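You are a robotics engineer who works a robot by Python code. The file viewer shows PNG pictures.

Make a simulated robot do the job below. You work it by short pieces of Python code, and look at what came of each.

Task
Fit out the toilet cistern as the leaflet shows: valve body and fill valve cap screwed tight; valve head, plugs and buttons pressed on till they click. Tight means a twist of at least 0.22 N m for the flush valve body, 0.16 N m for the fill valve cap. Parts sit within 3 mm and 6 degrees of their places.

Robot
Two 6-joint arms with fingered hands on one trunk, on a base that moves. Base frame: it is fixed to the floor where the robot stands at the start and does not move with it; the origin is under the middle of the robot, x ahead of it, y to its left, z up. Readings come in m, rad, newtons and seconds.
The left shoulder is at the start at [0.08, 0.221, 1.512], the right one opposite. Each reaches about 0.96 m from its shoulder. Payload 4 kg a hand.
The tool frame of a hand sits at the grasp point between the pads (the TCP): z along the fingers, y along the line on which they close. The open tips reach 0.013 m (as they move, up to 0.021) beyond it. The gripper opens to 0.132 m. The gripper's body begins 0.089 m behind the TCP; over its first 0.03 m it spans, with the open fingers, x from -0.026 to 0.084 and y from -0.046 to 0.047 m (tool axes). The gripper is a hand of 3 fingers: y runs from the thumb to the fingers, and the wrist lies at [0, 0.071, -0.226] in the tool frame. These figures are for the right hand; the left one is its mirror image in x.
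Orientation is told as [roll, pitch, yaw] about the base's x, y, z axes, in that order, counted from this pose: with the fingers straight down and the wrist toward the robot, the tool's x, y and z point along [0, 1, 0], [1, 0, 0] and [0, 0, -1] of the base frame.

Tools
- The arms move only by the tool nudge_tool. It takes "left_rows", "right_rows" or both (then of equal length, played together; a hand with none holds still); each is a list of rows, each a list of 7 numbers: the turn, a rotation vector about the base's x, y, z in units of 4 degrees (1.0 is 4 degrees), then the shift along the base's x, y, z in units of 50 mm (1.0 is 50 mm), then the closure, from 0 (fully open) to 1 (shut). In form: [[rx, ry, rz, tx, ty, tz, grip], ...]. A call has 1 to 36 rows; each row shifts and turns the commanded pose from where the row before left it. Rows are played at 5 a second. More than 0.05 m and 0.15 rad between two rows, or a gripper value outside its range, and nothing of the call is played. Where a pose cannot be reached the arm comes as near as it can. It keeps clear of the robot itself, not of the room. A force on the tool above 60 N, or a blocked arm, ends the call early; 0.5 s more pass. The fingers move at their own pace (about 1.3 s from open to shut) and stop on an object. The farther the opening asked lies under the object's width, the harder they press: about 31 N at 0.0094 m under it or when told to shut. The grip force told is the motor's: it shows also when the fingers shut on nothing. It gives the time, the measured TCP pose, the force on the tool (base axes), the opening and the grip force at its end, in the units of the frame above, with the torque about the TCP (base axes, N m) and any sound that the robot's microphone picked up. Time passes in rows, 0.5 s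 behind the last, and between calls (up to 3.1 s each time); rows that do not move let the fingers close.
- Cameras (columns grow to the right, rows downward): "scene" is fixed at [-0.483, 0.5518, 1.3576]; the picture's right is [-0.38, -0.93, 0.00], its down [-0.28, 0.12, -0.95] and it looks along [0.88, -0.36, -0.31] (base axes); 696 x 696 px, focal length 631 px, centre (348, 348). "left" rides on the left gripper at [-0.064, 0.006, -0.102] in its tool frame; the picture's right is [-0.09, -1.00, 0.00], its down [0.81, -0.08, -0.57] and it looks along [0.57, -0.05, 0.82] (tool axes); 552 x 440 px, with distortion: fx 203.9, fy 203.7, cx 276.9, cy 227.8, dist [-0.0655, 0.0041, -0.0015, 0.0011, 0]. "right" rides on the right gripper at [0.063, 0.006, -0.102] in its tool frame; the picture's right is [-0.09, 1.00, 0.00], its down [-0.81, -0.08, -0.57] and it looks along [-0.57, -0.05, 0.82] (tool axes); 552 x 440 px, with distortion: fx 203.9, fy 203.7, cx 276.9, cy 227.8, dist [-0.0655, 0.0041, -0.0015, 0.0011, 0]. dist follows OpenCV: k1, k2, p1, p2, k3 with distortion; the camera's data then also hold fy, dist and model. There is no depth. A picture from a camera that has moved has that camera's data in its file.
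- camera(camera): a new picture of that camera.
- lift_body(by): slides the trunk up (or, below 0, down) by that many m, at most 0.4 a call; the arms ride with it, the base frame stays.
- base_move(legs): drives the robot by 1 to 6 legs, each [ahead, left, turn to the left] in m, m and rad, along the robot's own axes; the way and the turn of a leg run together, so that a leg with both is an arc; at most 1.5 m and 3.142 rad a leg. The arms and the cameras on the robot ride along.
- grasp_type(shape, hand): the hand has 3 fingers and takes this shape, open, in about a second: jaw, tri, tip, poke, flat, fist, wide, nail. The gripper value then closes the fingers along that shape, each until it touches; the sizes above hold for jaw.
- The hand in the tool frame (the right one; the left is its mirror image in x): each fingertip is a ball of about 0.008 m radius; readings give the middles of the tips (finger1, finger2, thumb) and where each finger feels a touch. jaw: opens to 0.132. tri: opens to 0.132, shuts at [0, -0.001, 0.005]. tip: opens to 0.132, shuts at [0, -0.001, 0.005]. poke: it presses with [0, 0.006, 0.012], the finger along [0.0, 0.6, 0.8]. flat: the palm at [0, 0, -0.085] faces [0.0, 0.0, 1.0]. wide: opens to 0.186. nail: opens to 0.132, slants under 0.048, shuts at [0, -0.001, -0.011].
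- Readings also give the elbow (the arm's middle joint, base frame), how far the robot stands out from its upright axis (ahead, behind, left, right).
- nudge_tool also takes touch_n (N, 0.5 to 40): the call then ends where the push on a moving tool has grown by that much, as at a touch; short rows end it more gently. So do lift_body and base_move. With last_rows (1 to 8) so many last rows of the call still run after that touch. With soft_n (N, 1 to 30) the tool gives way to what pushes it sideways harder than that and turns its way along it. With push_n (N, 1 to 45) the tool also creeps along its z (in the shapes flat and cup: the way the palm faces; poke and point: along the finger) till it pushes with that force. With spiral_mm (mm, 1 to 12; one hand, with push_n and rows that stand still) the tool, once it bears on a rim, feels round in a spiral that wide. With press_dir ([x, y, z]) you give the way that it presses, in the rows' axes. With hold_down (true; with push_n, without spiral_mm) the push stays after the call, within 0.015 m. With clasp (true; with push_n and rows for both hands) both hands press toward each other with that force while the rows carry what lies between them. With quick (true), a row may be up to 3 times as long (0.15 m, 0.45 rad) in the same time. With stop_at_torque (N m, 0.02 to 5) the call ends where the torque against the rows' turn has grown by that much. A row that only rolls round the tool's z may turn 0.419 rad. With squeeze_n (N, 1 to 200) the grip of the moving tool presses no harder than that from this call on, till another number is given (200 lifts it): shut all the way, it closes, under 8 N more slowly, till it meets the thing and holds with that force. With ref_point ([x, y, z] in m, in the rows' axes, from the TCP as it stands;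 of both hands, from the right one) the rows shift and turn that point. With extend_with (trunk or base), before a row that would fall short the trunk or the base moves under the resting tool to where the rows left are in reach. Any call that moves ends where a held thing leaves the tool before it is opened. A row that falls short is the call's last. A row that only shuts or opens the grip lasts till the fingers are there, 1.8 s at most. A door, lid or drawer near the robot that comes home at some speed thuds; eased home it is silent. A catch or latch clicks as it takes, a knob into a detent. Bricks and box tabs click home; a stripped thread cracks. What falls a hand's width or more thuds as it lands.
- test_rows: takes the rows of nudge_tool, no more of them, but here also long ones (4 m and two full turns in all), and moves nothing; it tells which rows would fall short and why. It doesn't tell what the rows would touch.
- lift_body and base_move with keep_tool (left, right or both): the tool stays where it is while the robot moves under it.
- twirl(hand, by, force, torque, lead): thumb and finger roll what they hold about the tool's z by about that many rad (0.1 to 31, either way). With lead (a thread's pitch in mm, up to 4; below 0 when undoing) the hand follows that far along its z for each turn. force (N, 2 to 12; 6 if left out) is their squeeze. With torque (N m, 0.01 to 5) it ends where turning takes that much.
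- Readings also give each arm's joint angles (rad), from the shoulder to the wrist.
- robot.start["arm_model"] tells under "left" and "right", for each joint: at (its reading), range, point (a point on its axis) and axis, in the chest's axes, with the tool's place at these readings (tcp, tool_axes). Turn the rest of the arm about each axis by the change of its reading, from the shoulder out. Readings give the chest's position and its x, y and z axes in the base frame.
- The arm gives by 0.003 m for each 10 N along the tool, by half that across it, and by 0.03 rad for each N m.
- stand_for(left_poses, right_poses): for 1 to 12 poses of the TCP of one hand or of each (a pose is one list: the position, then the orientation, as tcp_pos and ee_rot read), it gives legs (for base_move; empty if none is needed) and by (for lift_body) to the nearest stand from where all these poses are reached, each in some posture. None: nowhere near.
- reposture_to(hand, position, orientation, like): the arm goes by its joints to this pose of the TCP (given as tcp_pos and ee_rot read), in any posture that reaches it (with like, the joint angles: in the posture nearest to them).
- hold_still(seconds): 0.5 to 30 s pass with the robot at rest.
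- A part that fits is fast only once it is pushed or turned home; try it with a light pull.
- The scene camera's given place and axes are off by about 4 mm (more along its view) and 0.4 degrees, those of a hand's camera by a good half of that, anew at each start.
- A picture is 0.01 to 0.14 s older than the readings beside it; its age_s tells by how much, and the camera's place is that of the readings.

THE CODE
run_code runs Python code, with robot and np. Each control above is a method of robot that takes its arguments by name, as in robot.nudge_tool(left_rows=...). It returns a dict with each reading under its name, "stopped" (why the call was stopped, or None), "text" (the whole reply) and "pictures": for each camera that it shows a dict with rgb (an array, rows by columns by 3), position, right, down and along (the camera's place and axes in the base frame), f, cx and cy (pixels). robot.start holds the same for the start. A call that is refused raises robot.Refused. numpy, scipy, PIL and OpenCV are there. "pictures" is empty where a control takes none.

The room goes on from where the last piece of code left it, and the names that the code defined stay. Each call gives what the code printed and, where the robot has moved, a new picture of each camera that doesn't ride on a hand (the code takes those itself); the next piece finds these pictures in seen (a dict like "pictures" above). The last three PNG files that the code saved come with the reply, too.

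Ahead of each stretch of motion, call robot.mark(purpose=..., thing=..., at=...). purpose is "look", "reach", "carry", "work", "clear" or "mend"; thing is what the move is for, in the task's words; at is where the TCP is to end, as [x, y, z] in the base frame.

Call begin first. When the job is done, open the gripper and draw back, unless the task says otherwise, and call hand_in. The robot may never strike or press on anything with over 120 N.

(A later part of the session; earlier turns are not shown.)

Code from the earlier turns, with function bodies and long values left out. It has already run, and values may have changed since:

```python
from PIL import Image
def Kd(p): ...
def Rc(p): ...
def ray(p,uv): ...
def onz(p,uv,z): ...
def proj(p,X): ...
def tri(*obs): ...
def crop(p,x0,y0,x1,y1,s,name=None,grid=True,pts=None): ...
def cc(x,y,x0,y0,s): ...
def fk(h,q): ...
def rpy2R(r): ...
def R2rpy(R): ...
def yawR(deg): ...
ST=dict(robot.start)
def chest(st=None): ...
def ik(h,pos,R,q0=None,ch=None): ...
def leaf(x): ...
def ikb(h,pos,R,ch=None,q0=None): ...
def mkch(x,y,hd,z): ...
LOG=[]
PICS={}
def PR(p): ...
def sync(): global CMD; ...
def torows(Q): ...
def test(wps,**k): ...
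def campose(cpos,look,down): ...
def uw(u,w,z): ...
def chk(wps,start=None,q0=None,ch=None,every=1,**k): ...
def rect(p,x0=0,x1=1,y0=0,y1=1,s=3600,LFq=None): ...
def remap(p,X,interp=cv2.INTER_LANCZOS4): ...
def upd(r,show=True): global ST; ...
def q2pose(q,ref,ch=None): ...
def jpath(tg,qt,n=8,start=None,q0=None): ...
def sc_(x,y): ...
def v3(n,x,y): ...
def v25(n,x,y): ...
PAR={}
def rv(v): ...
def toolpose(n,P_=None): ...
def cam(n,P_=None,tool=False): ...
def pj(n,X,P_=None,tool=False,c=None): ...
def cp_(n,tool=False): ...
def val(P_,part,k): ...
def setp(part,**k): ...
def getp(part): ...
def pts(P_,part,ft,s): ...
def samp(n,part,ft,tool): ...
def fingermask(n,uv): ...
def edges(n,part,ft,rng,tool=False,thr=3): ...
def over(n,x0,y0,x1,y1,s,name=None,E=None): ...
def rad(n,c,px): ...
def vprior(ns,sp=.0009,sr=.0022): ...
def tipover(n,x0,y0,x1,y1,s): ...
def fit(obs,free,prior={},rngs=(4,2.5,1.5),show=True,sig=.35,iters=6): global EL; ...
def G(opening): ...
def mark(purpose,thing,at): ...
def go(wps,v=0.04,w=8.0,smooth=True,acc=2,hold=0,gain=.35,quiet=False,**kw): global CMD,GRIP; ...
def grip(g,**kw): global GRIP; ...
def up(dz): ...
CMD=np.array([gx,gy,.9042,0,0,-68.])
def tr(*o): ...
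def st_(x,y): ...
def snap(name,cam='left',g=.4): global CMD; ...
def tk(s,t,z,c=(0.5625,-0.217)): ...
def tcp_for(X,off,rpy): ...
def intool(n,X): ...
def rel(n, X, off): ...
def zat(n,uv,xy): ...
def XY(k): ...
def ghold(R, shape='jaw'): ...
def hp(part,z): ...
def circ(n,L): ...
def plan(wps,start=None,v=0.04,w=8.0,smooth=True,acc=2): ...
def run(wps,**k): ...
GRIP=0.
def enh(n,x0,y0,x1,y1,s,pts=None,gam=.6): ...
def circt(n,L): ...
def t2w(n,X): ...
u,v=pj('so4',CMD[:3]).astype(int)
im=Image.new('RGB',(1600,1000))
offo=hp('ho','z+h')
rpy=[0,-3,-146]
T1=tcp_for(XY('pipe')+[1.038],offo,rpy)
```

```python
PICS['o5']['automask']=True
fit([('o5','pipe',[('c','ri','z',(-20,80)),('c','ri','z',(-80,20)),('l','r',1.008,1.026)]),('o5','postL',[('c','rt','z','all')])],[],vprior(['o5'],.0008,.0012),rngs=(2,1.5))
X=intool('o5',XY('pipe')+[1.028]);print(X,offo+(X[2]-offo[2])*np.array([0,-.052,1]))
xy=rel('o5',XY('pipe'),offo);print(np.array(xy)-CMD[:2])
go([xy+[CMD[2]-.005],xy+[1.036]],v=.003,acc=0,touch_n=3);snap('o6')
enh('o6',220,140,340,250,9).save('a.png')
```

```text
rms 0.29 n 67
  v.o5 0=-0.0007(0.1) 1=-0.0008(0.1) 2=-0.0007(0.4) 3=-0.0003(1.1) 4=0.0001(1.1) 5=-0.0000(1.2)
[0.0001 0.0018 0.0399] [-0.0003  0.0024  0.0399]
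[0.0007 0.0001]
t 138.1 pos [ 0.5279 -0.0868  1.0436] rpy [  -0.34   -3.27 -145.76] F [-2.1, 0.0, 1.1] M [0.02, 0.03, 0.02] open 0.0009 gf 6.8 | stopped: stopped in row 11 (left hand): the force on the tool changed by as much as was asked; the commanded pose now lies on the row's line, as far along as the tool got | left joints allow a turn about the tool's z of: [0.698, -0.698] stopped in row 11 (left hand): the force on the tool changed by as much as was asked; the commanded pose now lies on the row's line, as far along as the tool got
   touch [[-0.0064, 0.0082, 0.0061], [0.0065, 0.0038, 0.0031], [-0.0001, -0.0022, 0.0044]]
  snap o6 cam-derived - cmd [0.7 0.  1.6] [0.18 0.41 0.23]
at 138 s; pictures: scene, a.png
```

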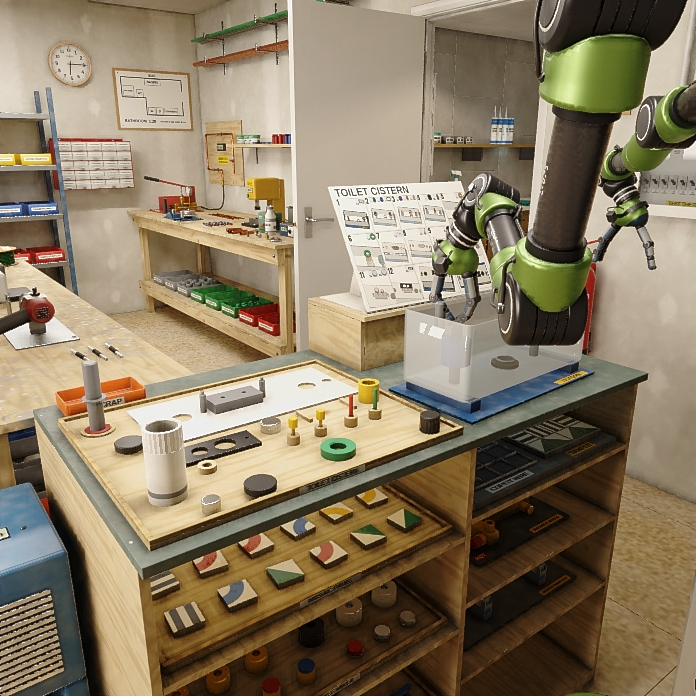

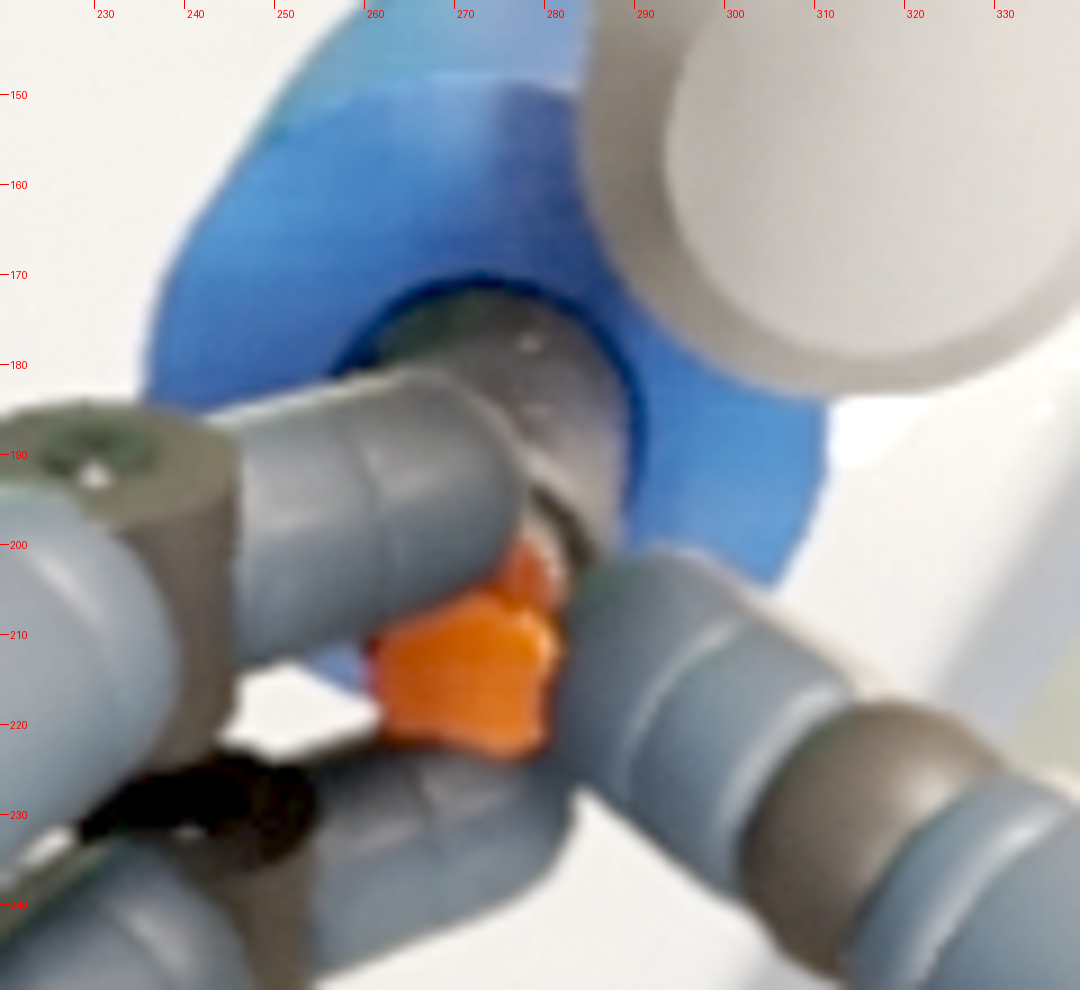

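```python
mark('work','valve head',XY('pipe')+[1.052])
go([[CMD[0]-.0005,CMD[1],CMD[2]]+list(CMD[3:])+[G(.026)]],hold=2)
yw=-146;T1=tcp_for(XY('pipe')+[1.056],[0,-.0105,.0125],[0,0,yw])
go([up(.02)],v=.015);snap('o7')
enh('o7',220,140,340,250,9,circ('o7',[('pipe','r','z'),('pipe',.0064,1.040),('pipe',.0064,1.044)])).save('a.png')
```

```text
t 139.5 pos [ 0.5279 -0.0871  1.0437] rpy [  -0.23   -3.15 -145.82] F [0.6, 0.4, 0.7] M [0.0, -0.01, 0.01] open 0.0285 gf 0.1 | stopped: None | left joints allow a turn about the tool's z of: [0.698, -0.698]
   err mm [ 0.7 -0.9 -0.6] deg [0.1  0.25 0.17] q [-0.639, 0.209, 0.0, 1.829, -0.522, -1.632, -2.311] chest z 1.5137
t 141.0 pos [ 0.5273 -0.086   1.0632] rpy [  -0.4    -3.21 -145.7 ] F [0.1, 0.3, 0.3] M [0.01, -0.01, 0.01] open 0.0285 gf 0.0 | stopped: None | left joints allow a turn about the tool's z of: [0.698, -0.524]
   err mm [ 0.1  0.2 -1.1] deg [0.21 0.4  0.28] q [-0.637, 0.227, 0.0, 1.869, -0.524, -1.679, -2.34] chest z 1.5137
  snap o7 cam-derived - cmd [ 0.6  0.1 -1.2] [0.17 0.25 0.18]
at 141 s; pictures: scene, a.png
```

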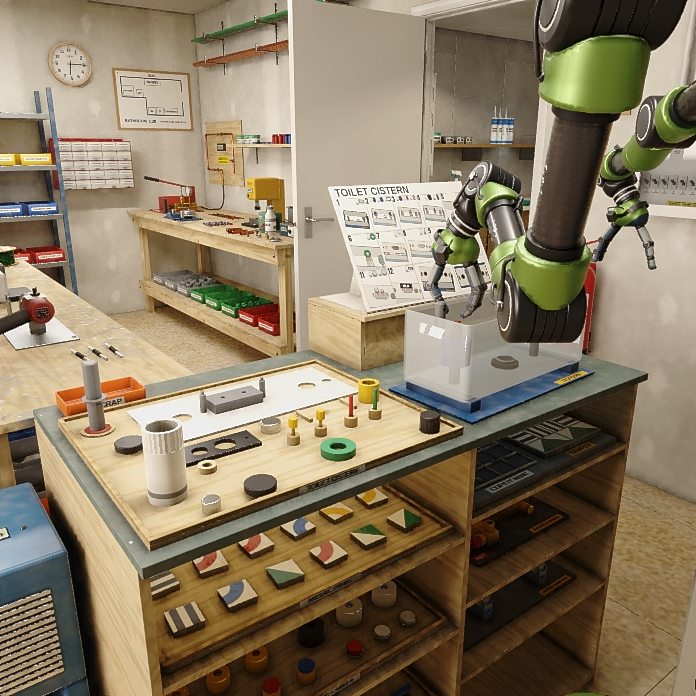

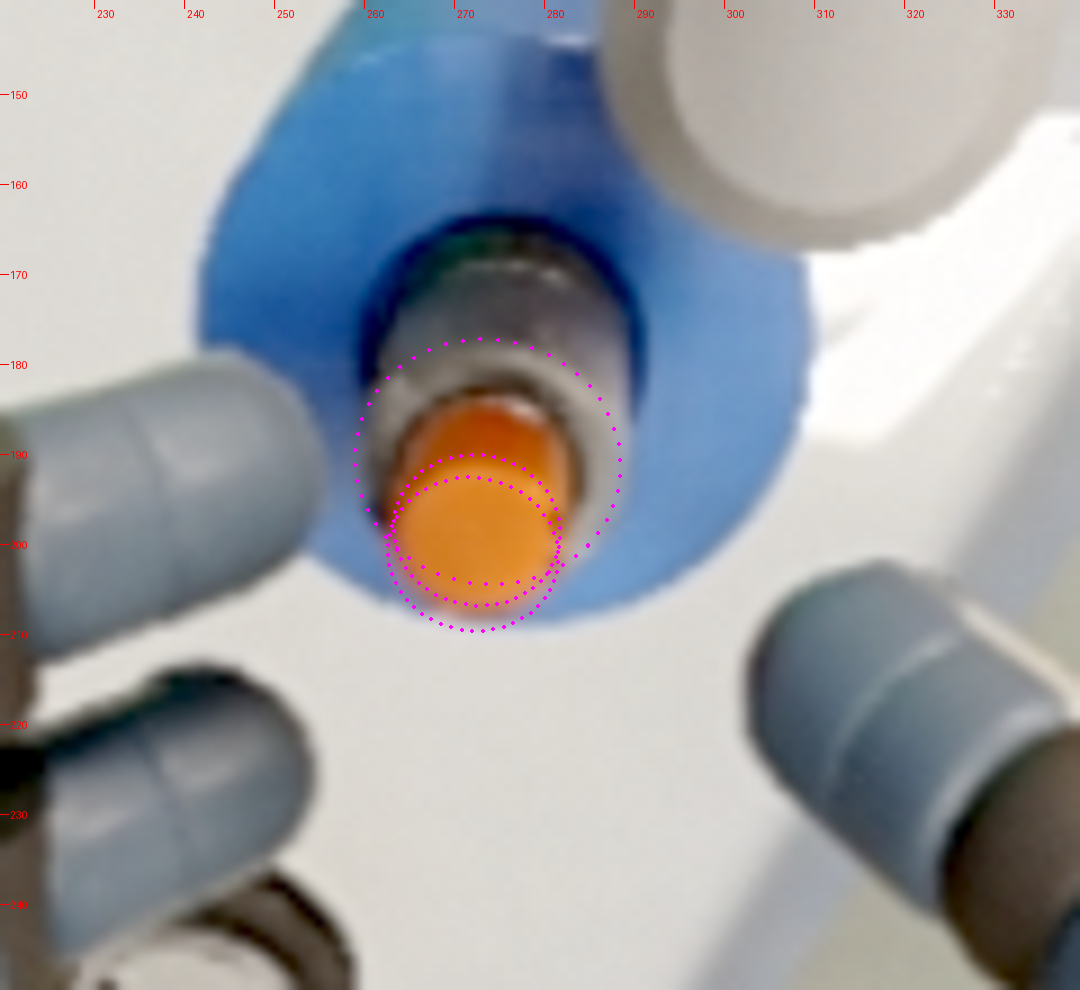

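```python
fit([('o7','pipe',[('l','r',1.008,1.026),('c','r',1.004,'near',60)]),('o7','postL',[('c','rt','z','all')])],[],vprior(['o7'],.0008,.0012),rngs=(2,1.5))
xy=rel('o7',XY('pipe'),[0,-.0105,.012]);print(np.array(xy)-CMD[:2])
go([xy+[CMD[2]]+list(CMD[3:])+[1.0]],v=.004,hold=2,squeeze_n=200);print(ST['left_fingertips'])
r=go([xy+[1.042]],v=.002,acc=0,touch_n=22);snap('o8');print(ST['left_fingertips'])
enh('o8',220,140,340,250,8).save('a.png')
```

```text
rms 0.55 n 46
  v.o7 0=-0.0009(0.2) 1=0.0000(0.1) 2=-0.0003(0.6) 3=0.0002(1.2) 4=0.0001(1.2) 5=0.0001(1.2)
[-0.012  -0.0084]
t 143.0 pos [ 0.5161 -0.0943  1.0646] rpy [  -0.23   -3.27 -145.7 ] F [-1.0, -0.6, -0.6] M [-0.01, 0.01, 0.01] open 0.0 gf 31.0 | stopped: None | left joints allow a turn about the tool's z of: [0.698, -0.524]
   err mm [0.6 0.3 0.8] deg [0.04 0.35 0.28] q [-0.667, 0.209, 0.0, 1.894, -0.536, -1.698, -2.321] chest z 1.5137
[[-0.0126, 0.0006, 0.0031], [0.0113, -0.0002, 0.0033], [0.0001, 0.0005, -0.0004]]
t 145.9 pos [ 0.5159 -0.0965  1.0443] rpy [  -0.23   -3.09 -145.76] F [-4.0, -3.0, 5.5] M [0.0, 0.0, 0.01] open 0.0 gf 31.3 | stopped: None | left joints allow a turn about the tool's z of: [0.698, -0.698]
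   err mm [ 0.4 -1.9  2.3] deg [0.14 0.21 0.23] q [-0.668, 0.188, 0.0, 1.857, -0.534, -1.649, -2.292] chest z 1.5125
  snap o8 cam-derived - cmd [-0.8 -1.5  3.3] [0.14 0.13 0.15]
[[-0.0119, 0.0, 0.0019], [0.0123, -0.0008, 0.0025], [-0.0001, 0.0031, -0.0016]]
at 146 s; pictures: scene, a.png
```

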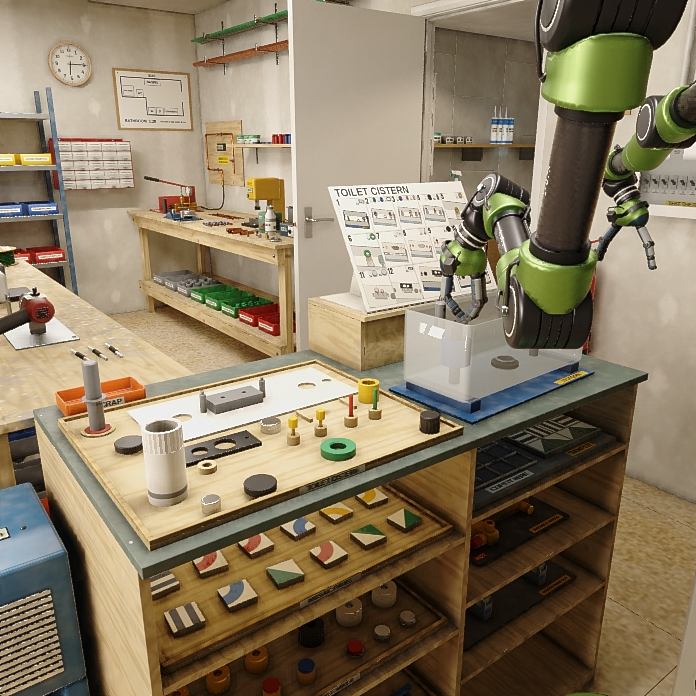

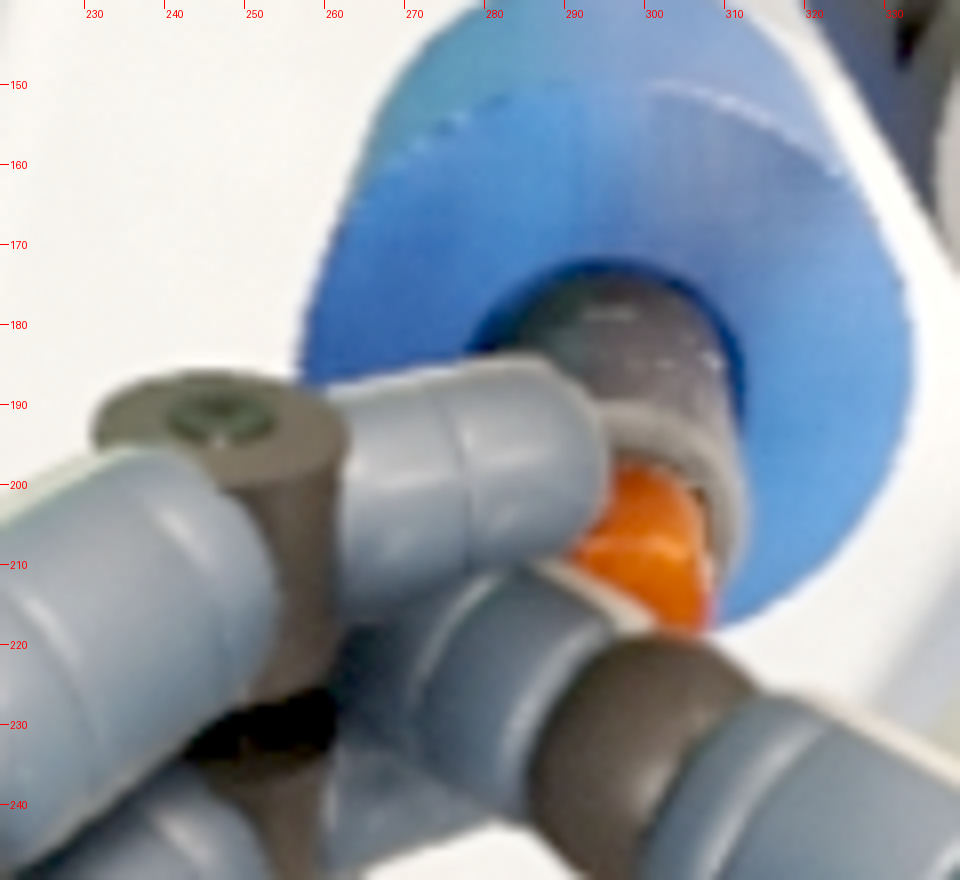

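```python
xy=[xy[0]+.0085*np.cos(np.radians(yw+180)),xy[1]+.0085*np.sin(np.radians(yw+180))]
go([up(.013),xy+[1.056]],v=.006)
r=go([xy+[1.038]],v=.002,acc=0,touch_n=22);snap('o9');print(ST['left_fingertips']);print(r['text'][-400:])
enh('o9',220,140,340,250,8).save('a.png')
```

```text
t 149.6 pos [ 0.5219 -0.0902  1.0555] rpy [  -0.29   -3.09 -145.76] F [0.5, 1.0, 0.1] M [0.01, 0.04, 0.0] open 0.0 gf 31.0 | stopped: None | left joints allow a turn about the tool's z of: [0.698, -0.524]
   err mm [-0.6 -0.3 -0.5] deg [0.18 0.24 0.22] q [-0.649, 0.213, 0.0, 1.862, -0.527, -1.669, -2.321] chest z 1.5117
t 152.2 pos [ 0.5242 -0.0901  1.0503] rpy [   0.     -2.92 -145.82] F [-1.5, 0.3, 4.4] M [0.01, 0.02, -0.03] open 0.0 gf 31.0 | stopped: stopped in row 9 (left hand): the force on the tool changed by as much as was asked; the commanded pose now lies on the row's line, as far along as the tool got | left joints allow a turn about the tool's z of: [0.698, -0.698] stopped in row 9 (left hand): the force on the tool changed by as much as was asked; the commanded pose now lies on the row's line, as far along as the tool got
  snap o9 cam-derived - cmd [3.2 0.8 0.6] [ 0.12 -0.03  0.19]
[[-0.0119, -0.0005, 0.0025], [0.0123, -0.0008, 0.0025], [-0.0004, 0.0037, -0.0023]]
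, up): [-0.766, 0.074]
robot x, y, heading: [0.0525, -0.1934, 0.261]
stands out: [0.668, 0.29, 0.318, 0.739]
chest position: [0.0538, -0.195, 1.5114]
chest axes: [[0.9657, 0.2596, -0.0027], [-0.2596, 0.9657, 0.002], [0.0031, -0.0012, 1.0]]
stopped in row 9 (left hand): the force on the tool changed by as much as was asked; the commanded pose now lies on the row's line, as far along as the tool got
at 152 s; pictures: scene, a.png
```

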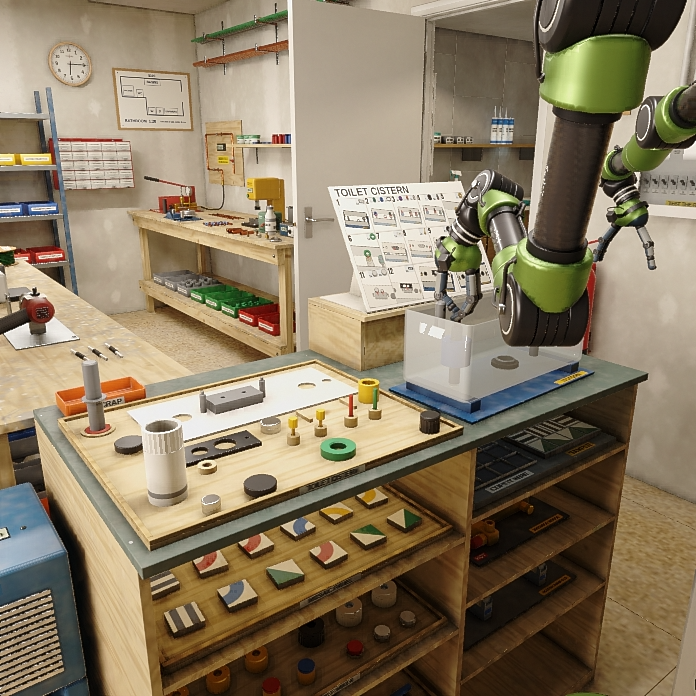

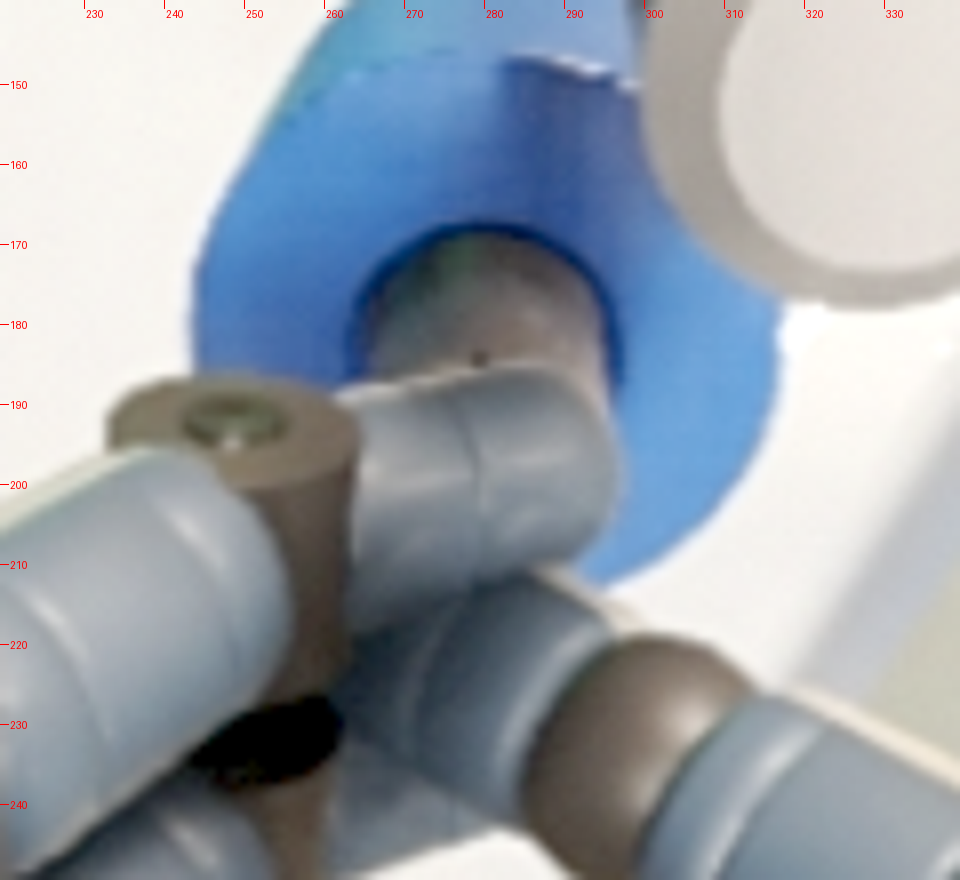

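```python
ks=set()
for l in LOG: ks|=set(l.keys())
print(ks)
for l in LOG:
    if any(w in l['text'].lower() for w in ('click','sound','thud','hear')): print(l['time'],l['text'][-300:])
print(LOG[-1]['text'][:500])
```

```text
{'time', 'left_grip_force', 'chest position', 'stopped', 'stopped in row 16 (left hand)', 'stopped in row 5 (left hand)', 'right_moment', 'left_joint angles', 'stopped in row 7 (left hand)', 'right_force', 'stopped in row 9 (left hand)', 'stopped in row 3 (left hand)', 'trunk travel left (down, up)', 'right_elbow', 'right_mean force', 'right_tcp_pos', 'left_touch', 'stopped in row 10 (left hand)', 'right_shape', 'left_moment', 'left_fingertips', 'stopped in row 6 (left hand)', 'chest axes', 'left_force', 'left_tcp_pos', 'right_grip_force', 'right_joint angles', 'left_elbow', 'left_mean force', 'left_shape', 'right_fingertips', 'right_opening', "left joints allow a turn about the tool's z of", 'text', 'left_opening', 'stands out', 'robot x, y, heading', 'stopped in row 11 (left hand)', 'left_ee_rot', 'right_ee_rot'}
time: 152.2
left_tcp_pos: [0.5242, -0.0901, 1.0503]
left_ee_rot: [0.0, -0.051, -2.545]
left_force: [-1.5, 0.3, 4.4]
left_moment: [0.01, 0.02, -0.03]
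left_opening: 0.0
left_grip_force: 31.0
left_shape: tip
left_fingertips: [[-0.0119, -0.0005, 0.0025], [0.0123, -0.0008, 0.0025], [-0.0004, 0.0037, -0.0023]]
left_joint angles: [-0.648, 0.206, 0.0, 1.855, -0.527, -1.649, -2.313]
left_elbow: [0.177, -0.0021, 1.1552]
right_tcp_pos: [0.7385, -0.7141, 1.0825]
right_ee_rot: [0.002, 0.004, 0.261]
right_for
at 152 s; pictures: none, as the robot has not moved
```

```python
def still(n,**kw):
    r=robot.nudge_tool(left_rows=[[0,0,0,0,0,0,GRIP]]*n,**kw);upd(r)
    if 'left_mean force' in r: print('   mean F',r['left_mean force'])
    print('   tips',ST['left_fingertips'])
    return r
r=still(8,push_n=33,press_dir=[0,0,-1]);snap('o10');print(r['text'][-300:])
enh('o10',220,140,340,250,8).save('a.png')
```

```text
t 154.4 pos [ 0.5218 -0.0905  1.0399] rpy [  -0.11   -2.92 -145.82] F [-7.1, -0.8, 20.9] M [-0.02, 0.0, 0.0] open 0.0 gf 31.3 | stopped: None | left joints allow a turn about the tool's z of: [0.698, -0.698]
   touch [None, None, [-0.0001, 0.0068, -0.0049]]
   mean F [-0.3, 2.4, 21.58]
   tips [[-0.0118, -0.0054, -0.0001], [0.0122, -0.0049, 0.0004], [0.0003, 0.0108, -0.0062]]
  snap o10 cam-derived - cmd [ -2.2  -1.4 -10.5] [ 0.19 -0.11  0.16]
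 about the tool's z of: [0.698, -0.698]
trunk travel left (down, up): [-0.766, 0.074]
robot x, y, heading: [0.0523, -0.1935, 0.261]
stands out: [0.665, 0.29, 0.318, 0.737]
chest position: [0.0512, -0.1958, 1.5135]
chest axes: [[0.9657, 0.2596, 0.0], [-0.2596, 0.9657, 0.0018], [0.0005, -0.0018, 1.0]]
at 154 s; pictures: scene, a.png
```

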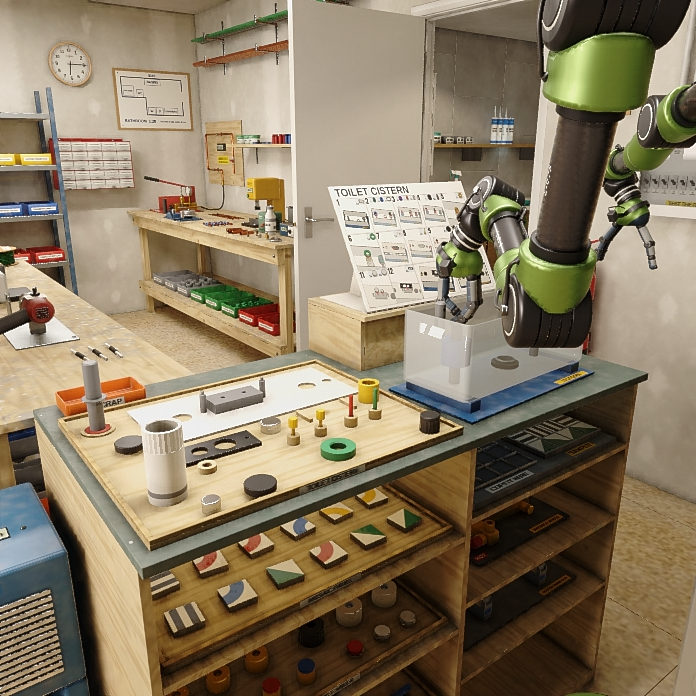

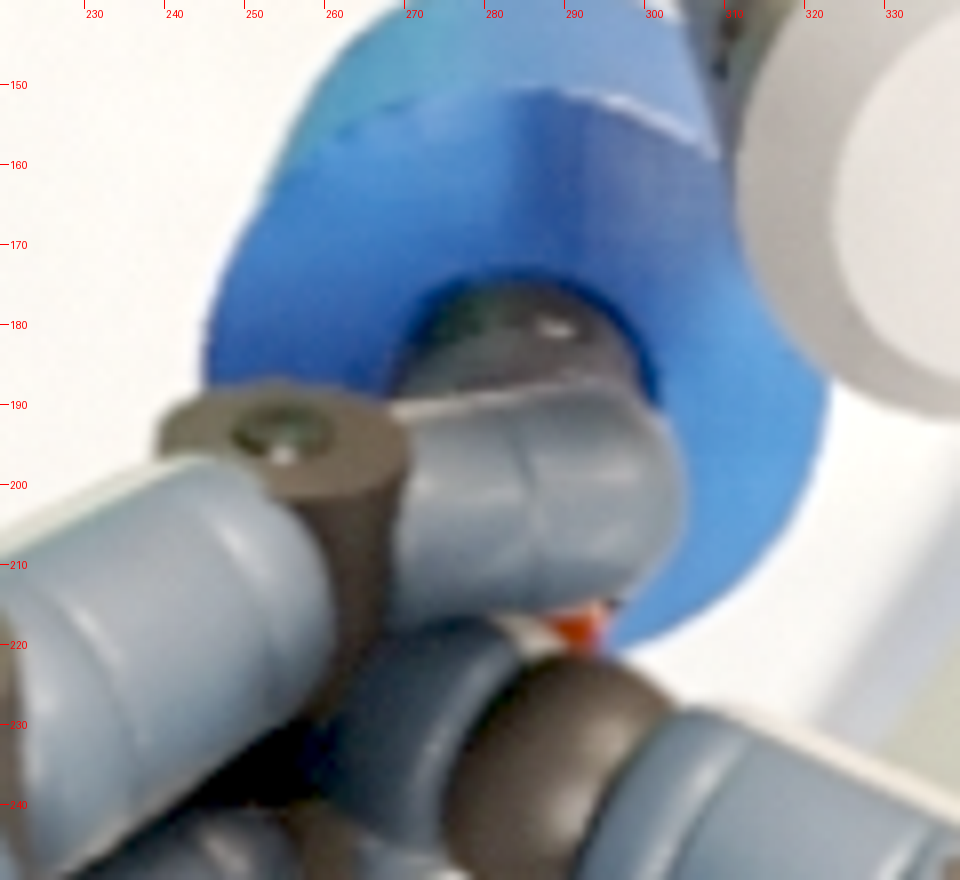

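```python
sync()
go([[.527,-.087,1.10,0,0,-146]],v=.025)
upd(robot.grasp_type(shape='poke',hand='left'));GRIP=0.;print(ST['left_fingertips'])
snap('o11');snap('so11','scene')
im=Image.new('RGB',(1700,1000));im.paste(enh('o11',150,100,400,380,3.5),(0,0));u,v=pj('so11',CMD[:3]).astype(int);im.paste(crop(PICS['so11'],u-45,v-75,u+45,v+45,8),(900,0));im.save('a.png')
```

```text
t 156.2 pos [ 0.5276 -0.0864  1.0913] rpy [  -0.06   -0.34 -145.88] F [-0.5, 0.2, 0.0] M [0.04, 0.0, 0.01] open 0.0 gf 30.4 | stopped: None | left joints allow a turn about the tool's z of: [0.698, -0.524] heard: thud
   err mm [ 0.6  0.6 -8.7] deg [-0.15  0.32  0.12] q [-0.66, 0.239, 0.0, 1.929, -0.571, -1.714, -2.367] chest z 1.5134
t 158.0 pos [ 0.5274 -0.0865  1.0912] rpy [  -0.17   -0.34 -145.88] F [-0.8, -0.1, 0.0] M [0.04, -0.02, -0.04] open 0.0 gf 0.1 | stopped: None | 
[[-0.0122, 0.011, -0.0224], [0.0117, 0.0111, -0.0218], [-0.0003, 0.0269, -0.012]]
  snap o11 cam-derived - cmd [ 0.4  0.1 -9.7] [-0.16  0.4   0.07]
at 158 s; pictures: scene, a.png
```

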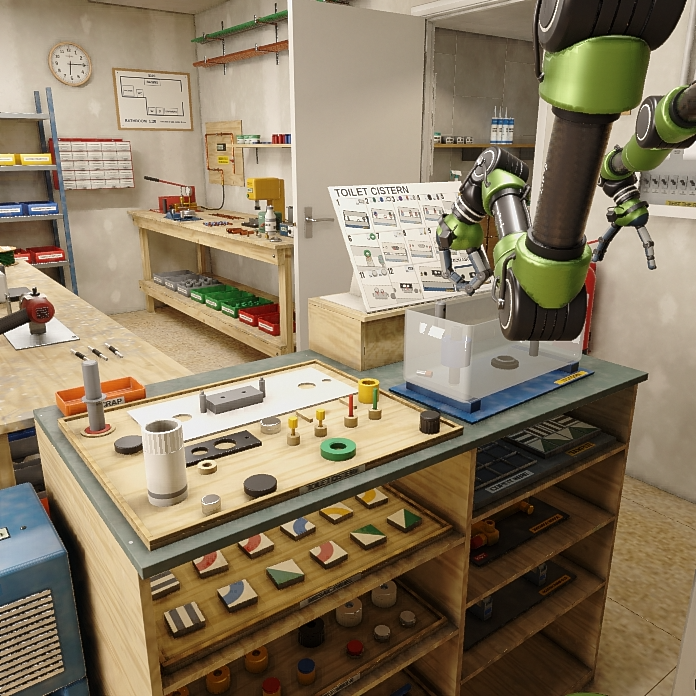

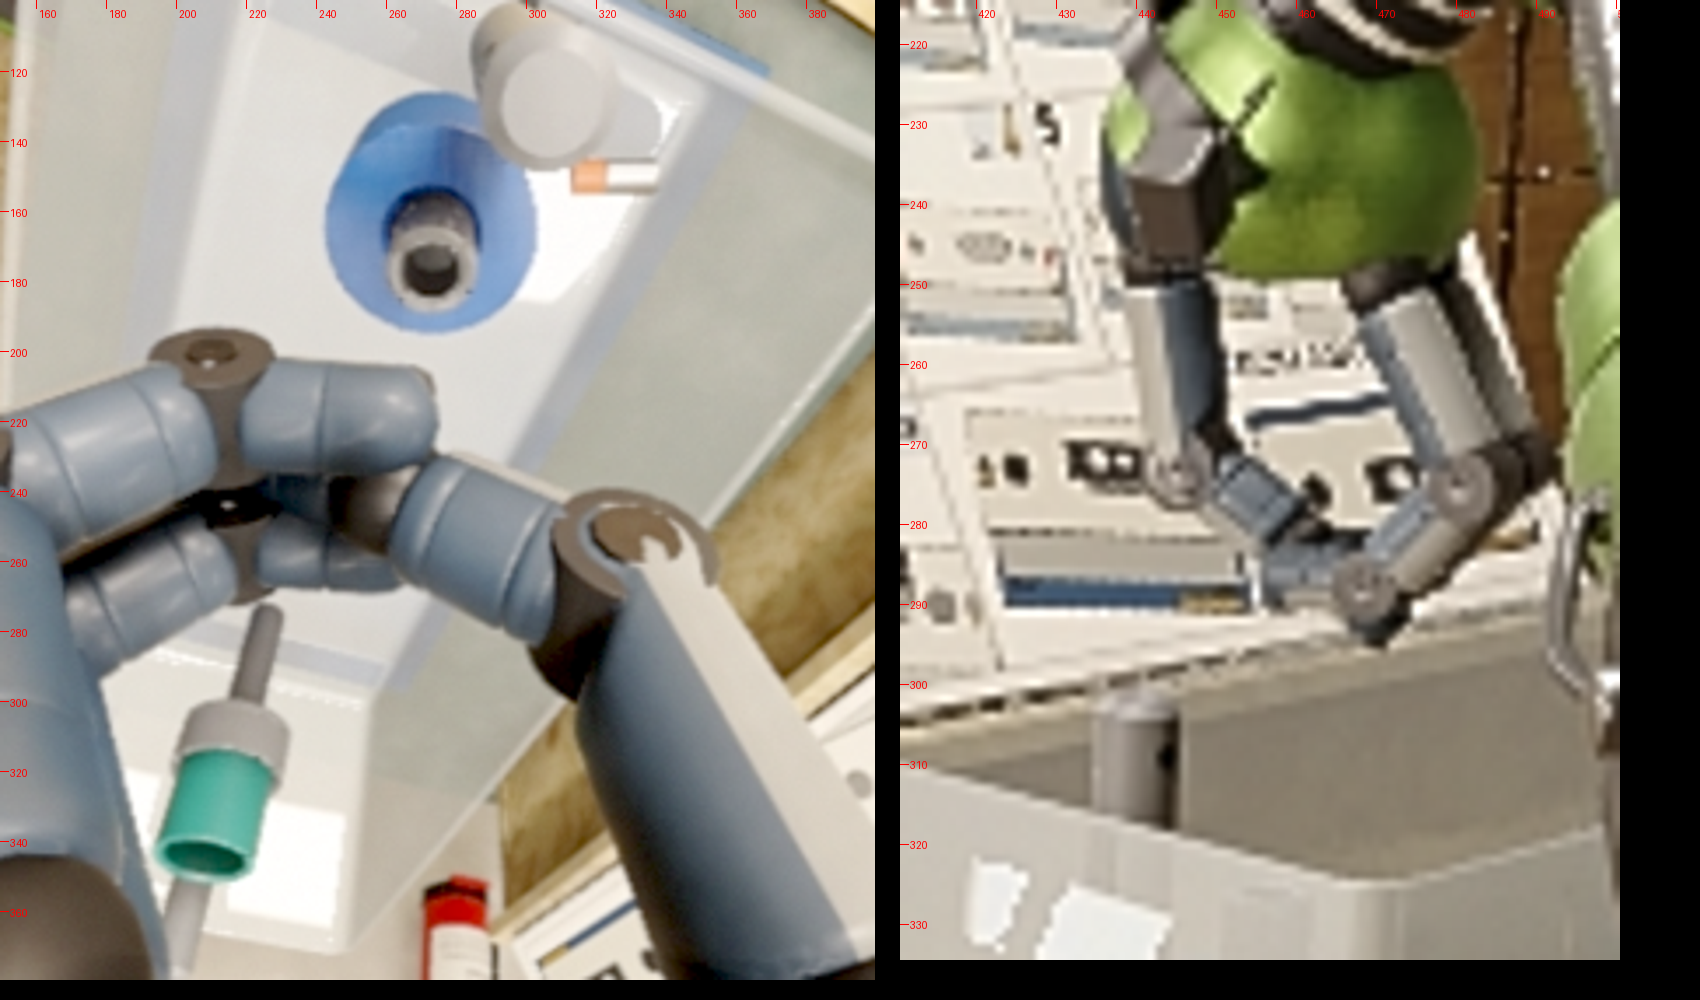

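```python
CMD[2]-=.0092
c=cp_('o11')
crop(PICS['o11'],295,130,355,170,20,'a.png')
crop(PICS['so11'],395,330,485,410,14,'b.png')
TC=np.array([(PAR['postL.x']+PAR['postR.x'])/2,(PAR['postL.y']+PAR['postR.y'])/2]);d_=np.array(XY('postR'))-XY('postL');TS=d_/np.linalg.norm(d_);TT=np.array([-TS[1],TS[0]]);print(TC,TS,TT,np.degrees(np.arctan2(TT[1],TT[0])))
def st(X): return np.array([(np.array(X)[:2]-TC)@TS,(np.array(X)[:2]-TC)@TT])
def tk(s,t,z): return list(TC+s*TS+t*TT)+[z]
for uv in [(312.5,149.5),(337,150)]:
    X=onz(c,uv,.9207);print(X,st(X))
print(st(XY('pipe')),st(XY('out')),st(XY('cup')),st(XY('postL')))
for px in [v3('t0',527,380),v3('t0',1155,440),v3('t1',610,905),v3('t1',998,922),v3('t1',461,0),v3('t1',1340,0),v3('t0',850,392)]: print(st(onz(cp_(px[0]),px[1],1.06)))
```

```text
[ 0.5631 -0.2179] [ 0.3078 -0.9515] [0.9515 0.3078] 17.92563280696121
[ 0.5626 -0.061   0.9207] [-0.1495  0.0479]
[ 0.5875 -0.0409  0.9207] [-0.1609  0.0777]
[-0.1351  0.0013] [0.0302 0.0007] [0.1339 0.    ] [-0.1846  0.    ]
[-0.1957 -0.0814]
[-0.196   0.0826]
[ 0.1985 -0.0825]
[0.1964 0.0832]
[-0.07   -0.0789]
[-0.0851  0.0829]
[-0.1992  0.0007]
at 158 s; pictures: a.png, b.png
```

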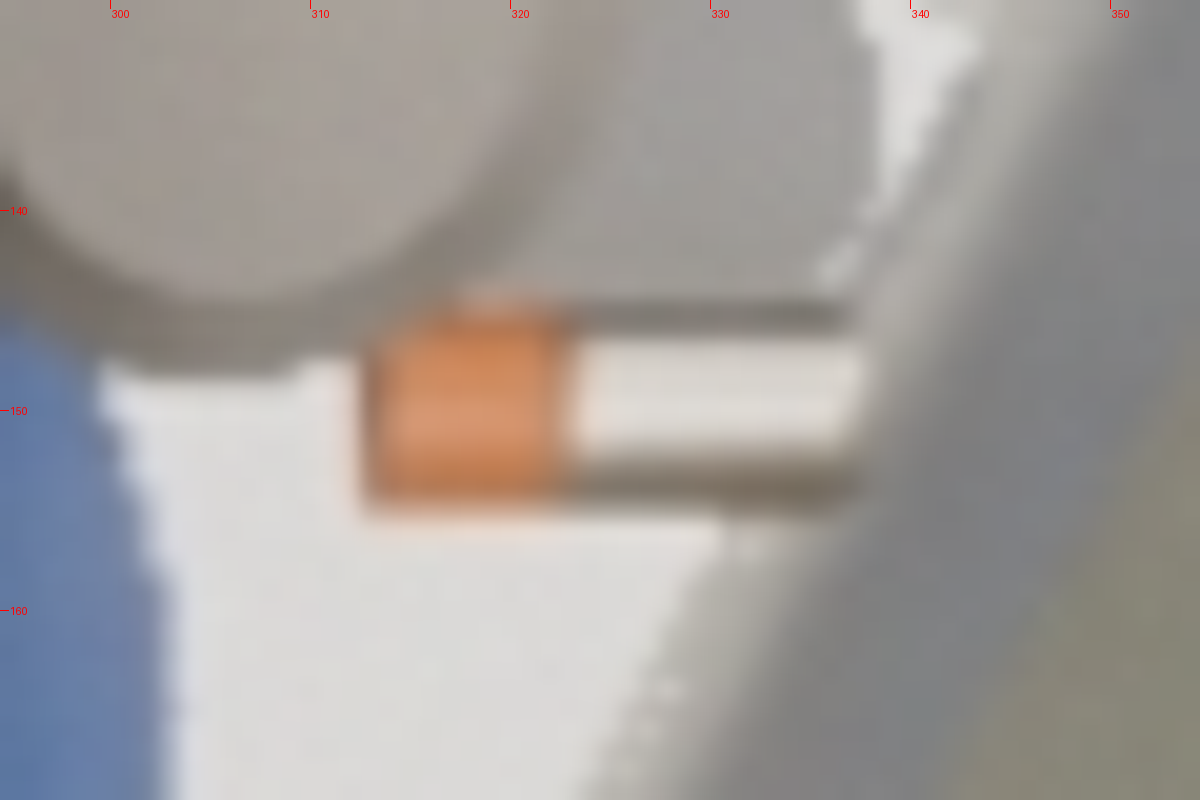

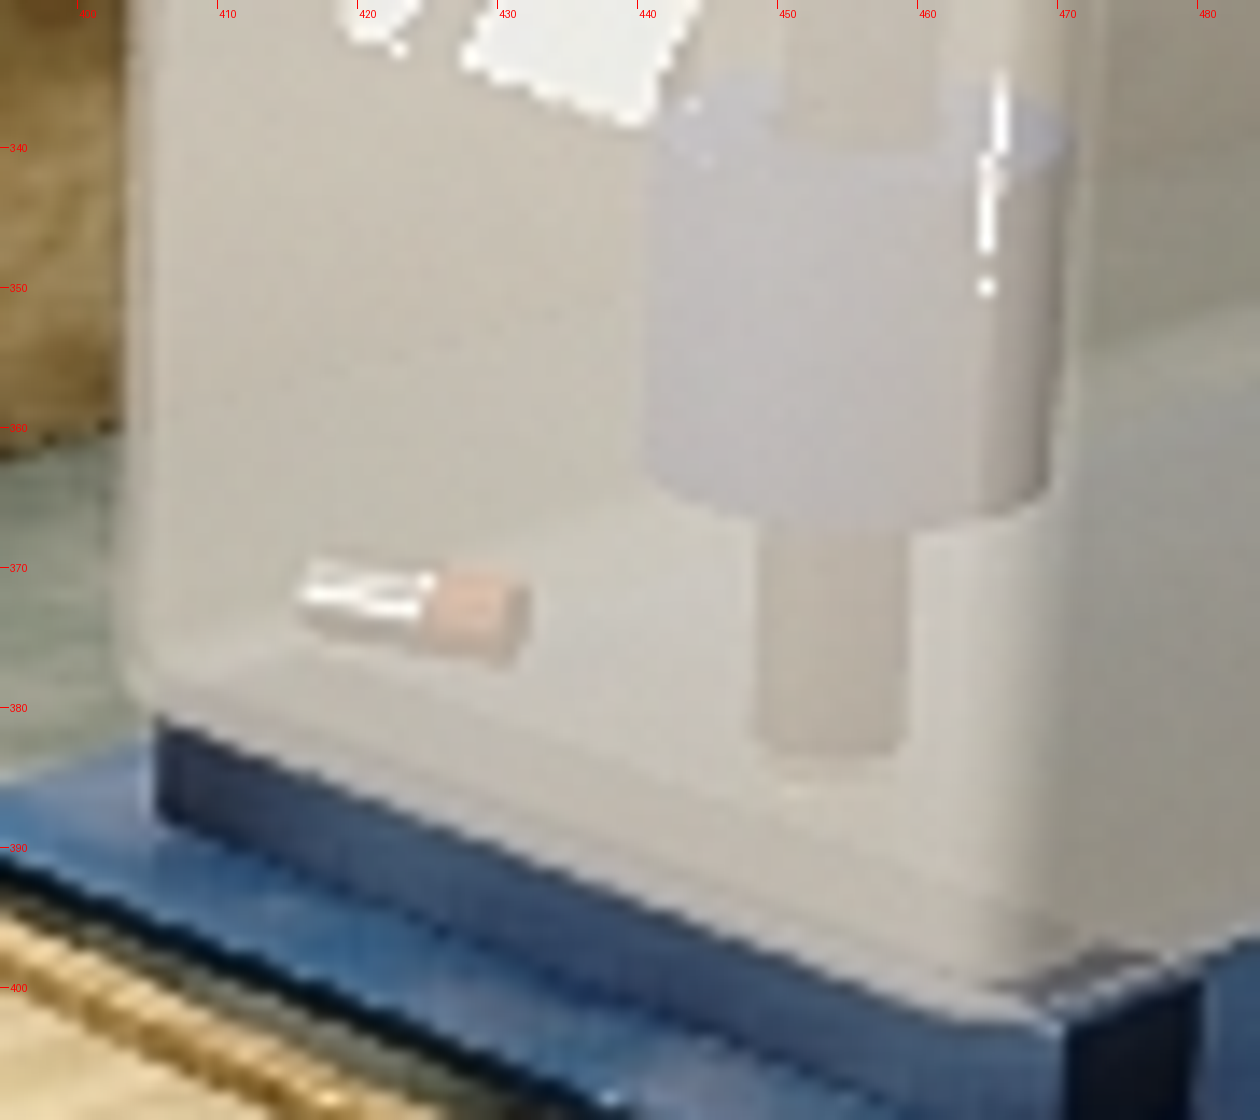

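```python
for z,roll in [(1.10,8),(1.10,20),(1.10,30),(1.05,8),(1.05,16),(1.05,24),(1.0,8),(1.0,14),(.97,8),(.93,8)]:
    out=[]
    for dz in (0,.07):
        cp,cR=chest();p=np.array(tk(-.101,.058,z)+[roll,0,-77]);q,e=ikb('left',p[:3],PR(p),ch=(cp+[0,0,dz],cR),q0=[-.6,.4,0,1.4,-.6,-1.8,-1.2]);out.append((q.round(2),round(e,3)))
    print(z,roll,*out[0],'|',*out[1])
```

```text
1.1 8 [-0.67  0.44  0.    1.58 -0.79 -2.01 -1.33] 0.046 | [-0.67  0.45  0.    1.38 -0.72 -2.01 -1.18] 0.017
1.1 20 [-0.72  0.38  0.    1.67 -0.87 -2.01 -1.21] 0.022 | [-0.73  0.38  0.    1.49 -0.81 -1.99 -1.05] 0.0
1.1 30 [-0.77  0.34  0.    1.7  -0.95 -2.01 -1.09] 0.002 | [-0.77  0.29  0.    1.56 -0.89 -1.91 -0.93] 0.0
1.05 8 [-0.67  0.45  0.    1.44 -0.74 -2.01 -1.23] 0.025 | [-0.67  0.47  0.    1.23 -0.68 -1.97 -1.07] 0.0
1.05 16 [-0.7   0.4   0.    1.51 -0.8  -2.01 -1.14] 0.011 | [-0.71  0.39  0.    1.33 -0.74 -1.92 -0.99] 0.0
1.05 24 [-0.74  0.35  0.    1.57 -0.86 -1.99 -1.05] 0.0 | [-0.74  0.33  0.    1.4  -0.8  -1.86 -0.9 ] 0.0
1.0 8 [-0.67  0.47  0.    1.29 -0.7  -2.01 -1.11] 0.003 | [-0.67  0.48  0.    1.07 -0.65 -1.86 -0.97] 0.0
1.0 14 [-0.7   0.42  0.    1.36 -0.74 -1.98 -1.05] 0.0 | [-0.7   0.42  0.    1.16 -0.69 -1.82 -0.91] 0.0
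0.97 8 [-0.67  0.47  0.    1.2  -0.67 -1.95 -1.05] 0.0 | [-0.67  0.5   0.    0.95 -0.63 -1.77 -0.91] 0.0
0.93 8 [-0.67  0.48  0.    1.07 -0.65 -1.86 -0.97] 0.0 | [-0.67  0.55  0.    0.74 -0.62 -1.65 -0.82] 0.0
at 158 s; pictures: none, as the robot has not moved
```

```python
mark('mend','valve head',tk(-.101,.058,.929))
upd(robot.lift_body(by=.065));CMD[2]+=.065
upd(robot.grasp_type(shape='jaw',hand='left'));GRIP=0.;print(ST['left_fingertips'],ST['chest position'])
sync()
run([tk(-.115,.03,1.135)+[14,0,-108],tk(-.10,.052,1.10)+[22,0,-77]]);snap('m0')
crop(PICS['m0'],0,0,552,440,3,'a.png')
```

```text
t 159.4 pos [ 0.5278 -0.0866  1.1543] rpy [  -0.17   -0.46 -145.93] F [0.7, 0.2, -0.7] M [0.0, -0.01, -0.03] open 0.0 gf 0.1 | stopped: None | 
t 160.3 pos [ 0.5282 -0.0866  1.1547] rpy [  -0.23   -0.23 -145.88] F [-0.2, 0.4, -0.5] M [0.0, -0.05, 0.0] open 0.1317 gf 0.1 | stopped: None | 
[[-0.0118, 0.0697, 0.0074], [0.0125, 0.0699, 0.0071], [0.0003, -0.067, 0.0068]] [0.0555, -0.1946, 1.5785]
t 163.2 pos [ 0.5818 -0.1069  1.1004] rpy [ 22.     0.46 -77.12] F [0.0, 0.1, 0.5] M [0.0, -0.03, 0.02] open 0.1318 gf 0.0 | stopped: None | left joints allow a turn about the tool's z of: [1.92, 0.0]
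   err mm [ 0.  -0.1  0.4] deg [ 0.45  0.1  -0.12] q [-0.754, 0.349, 0.0, 1.546, -0.841, -2.004, -1.042] chest z 1.5782
  snap m0 cam-derived - cmd [-0.9  0.   0.5] [ 0.35  0.07 -0.13]
at 163 s; pictures: scene, a.png
```

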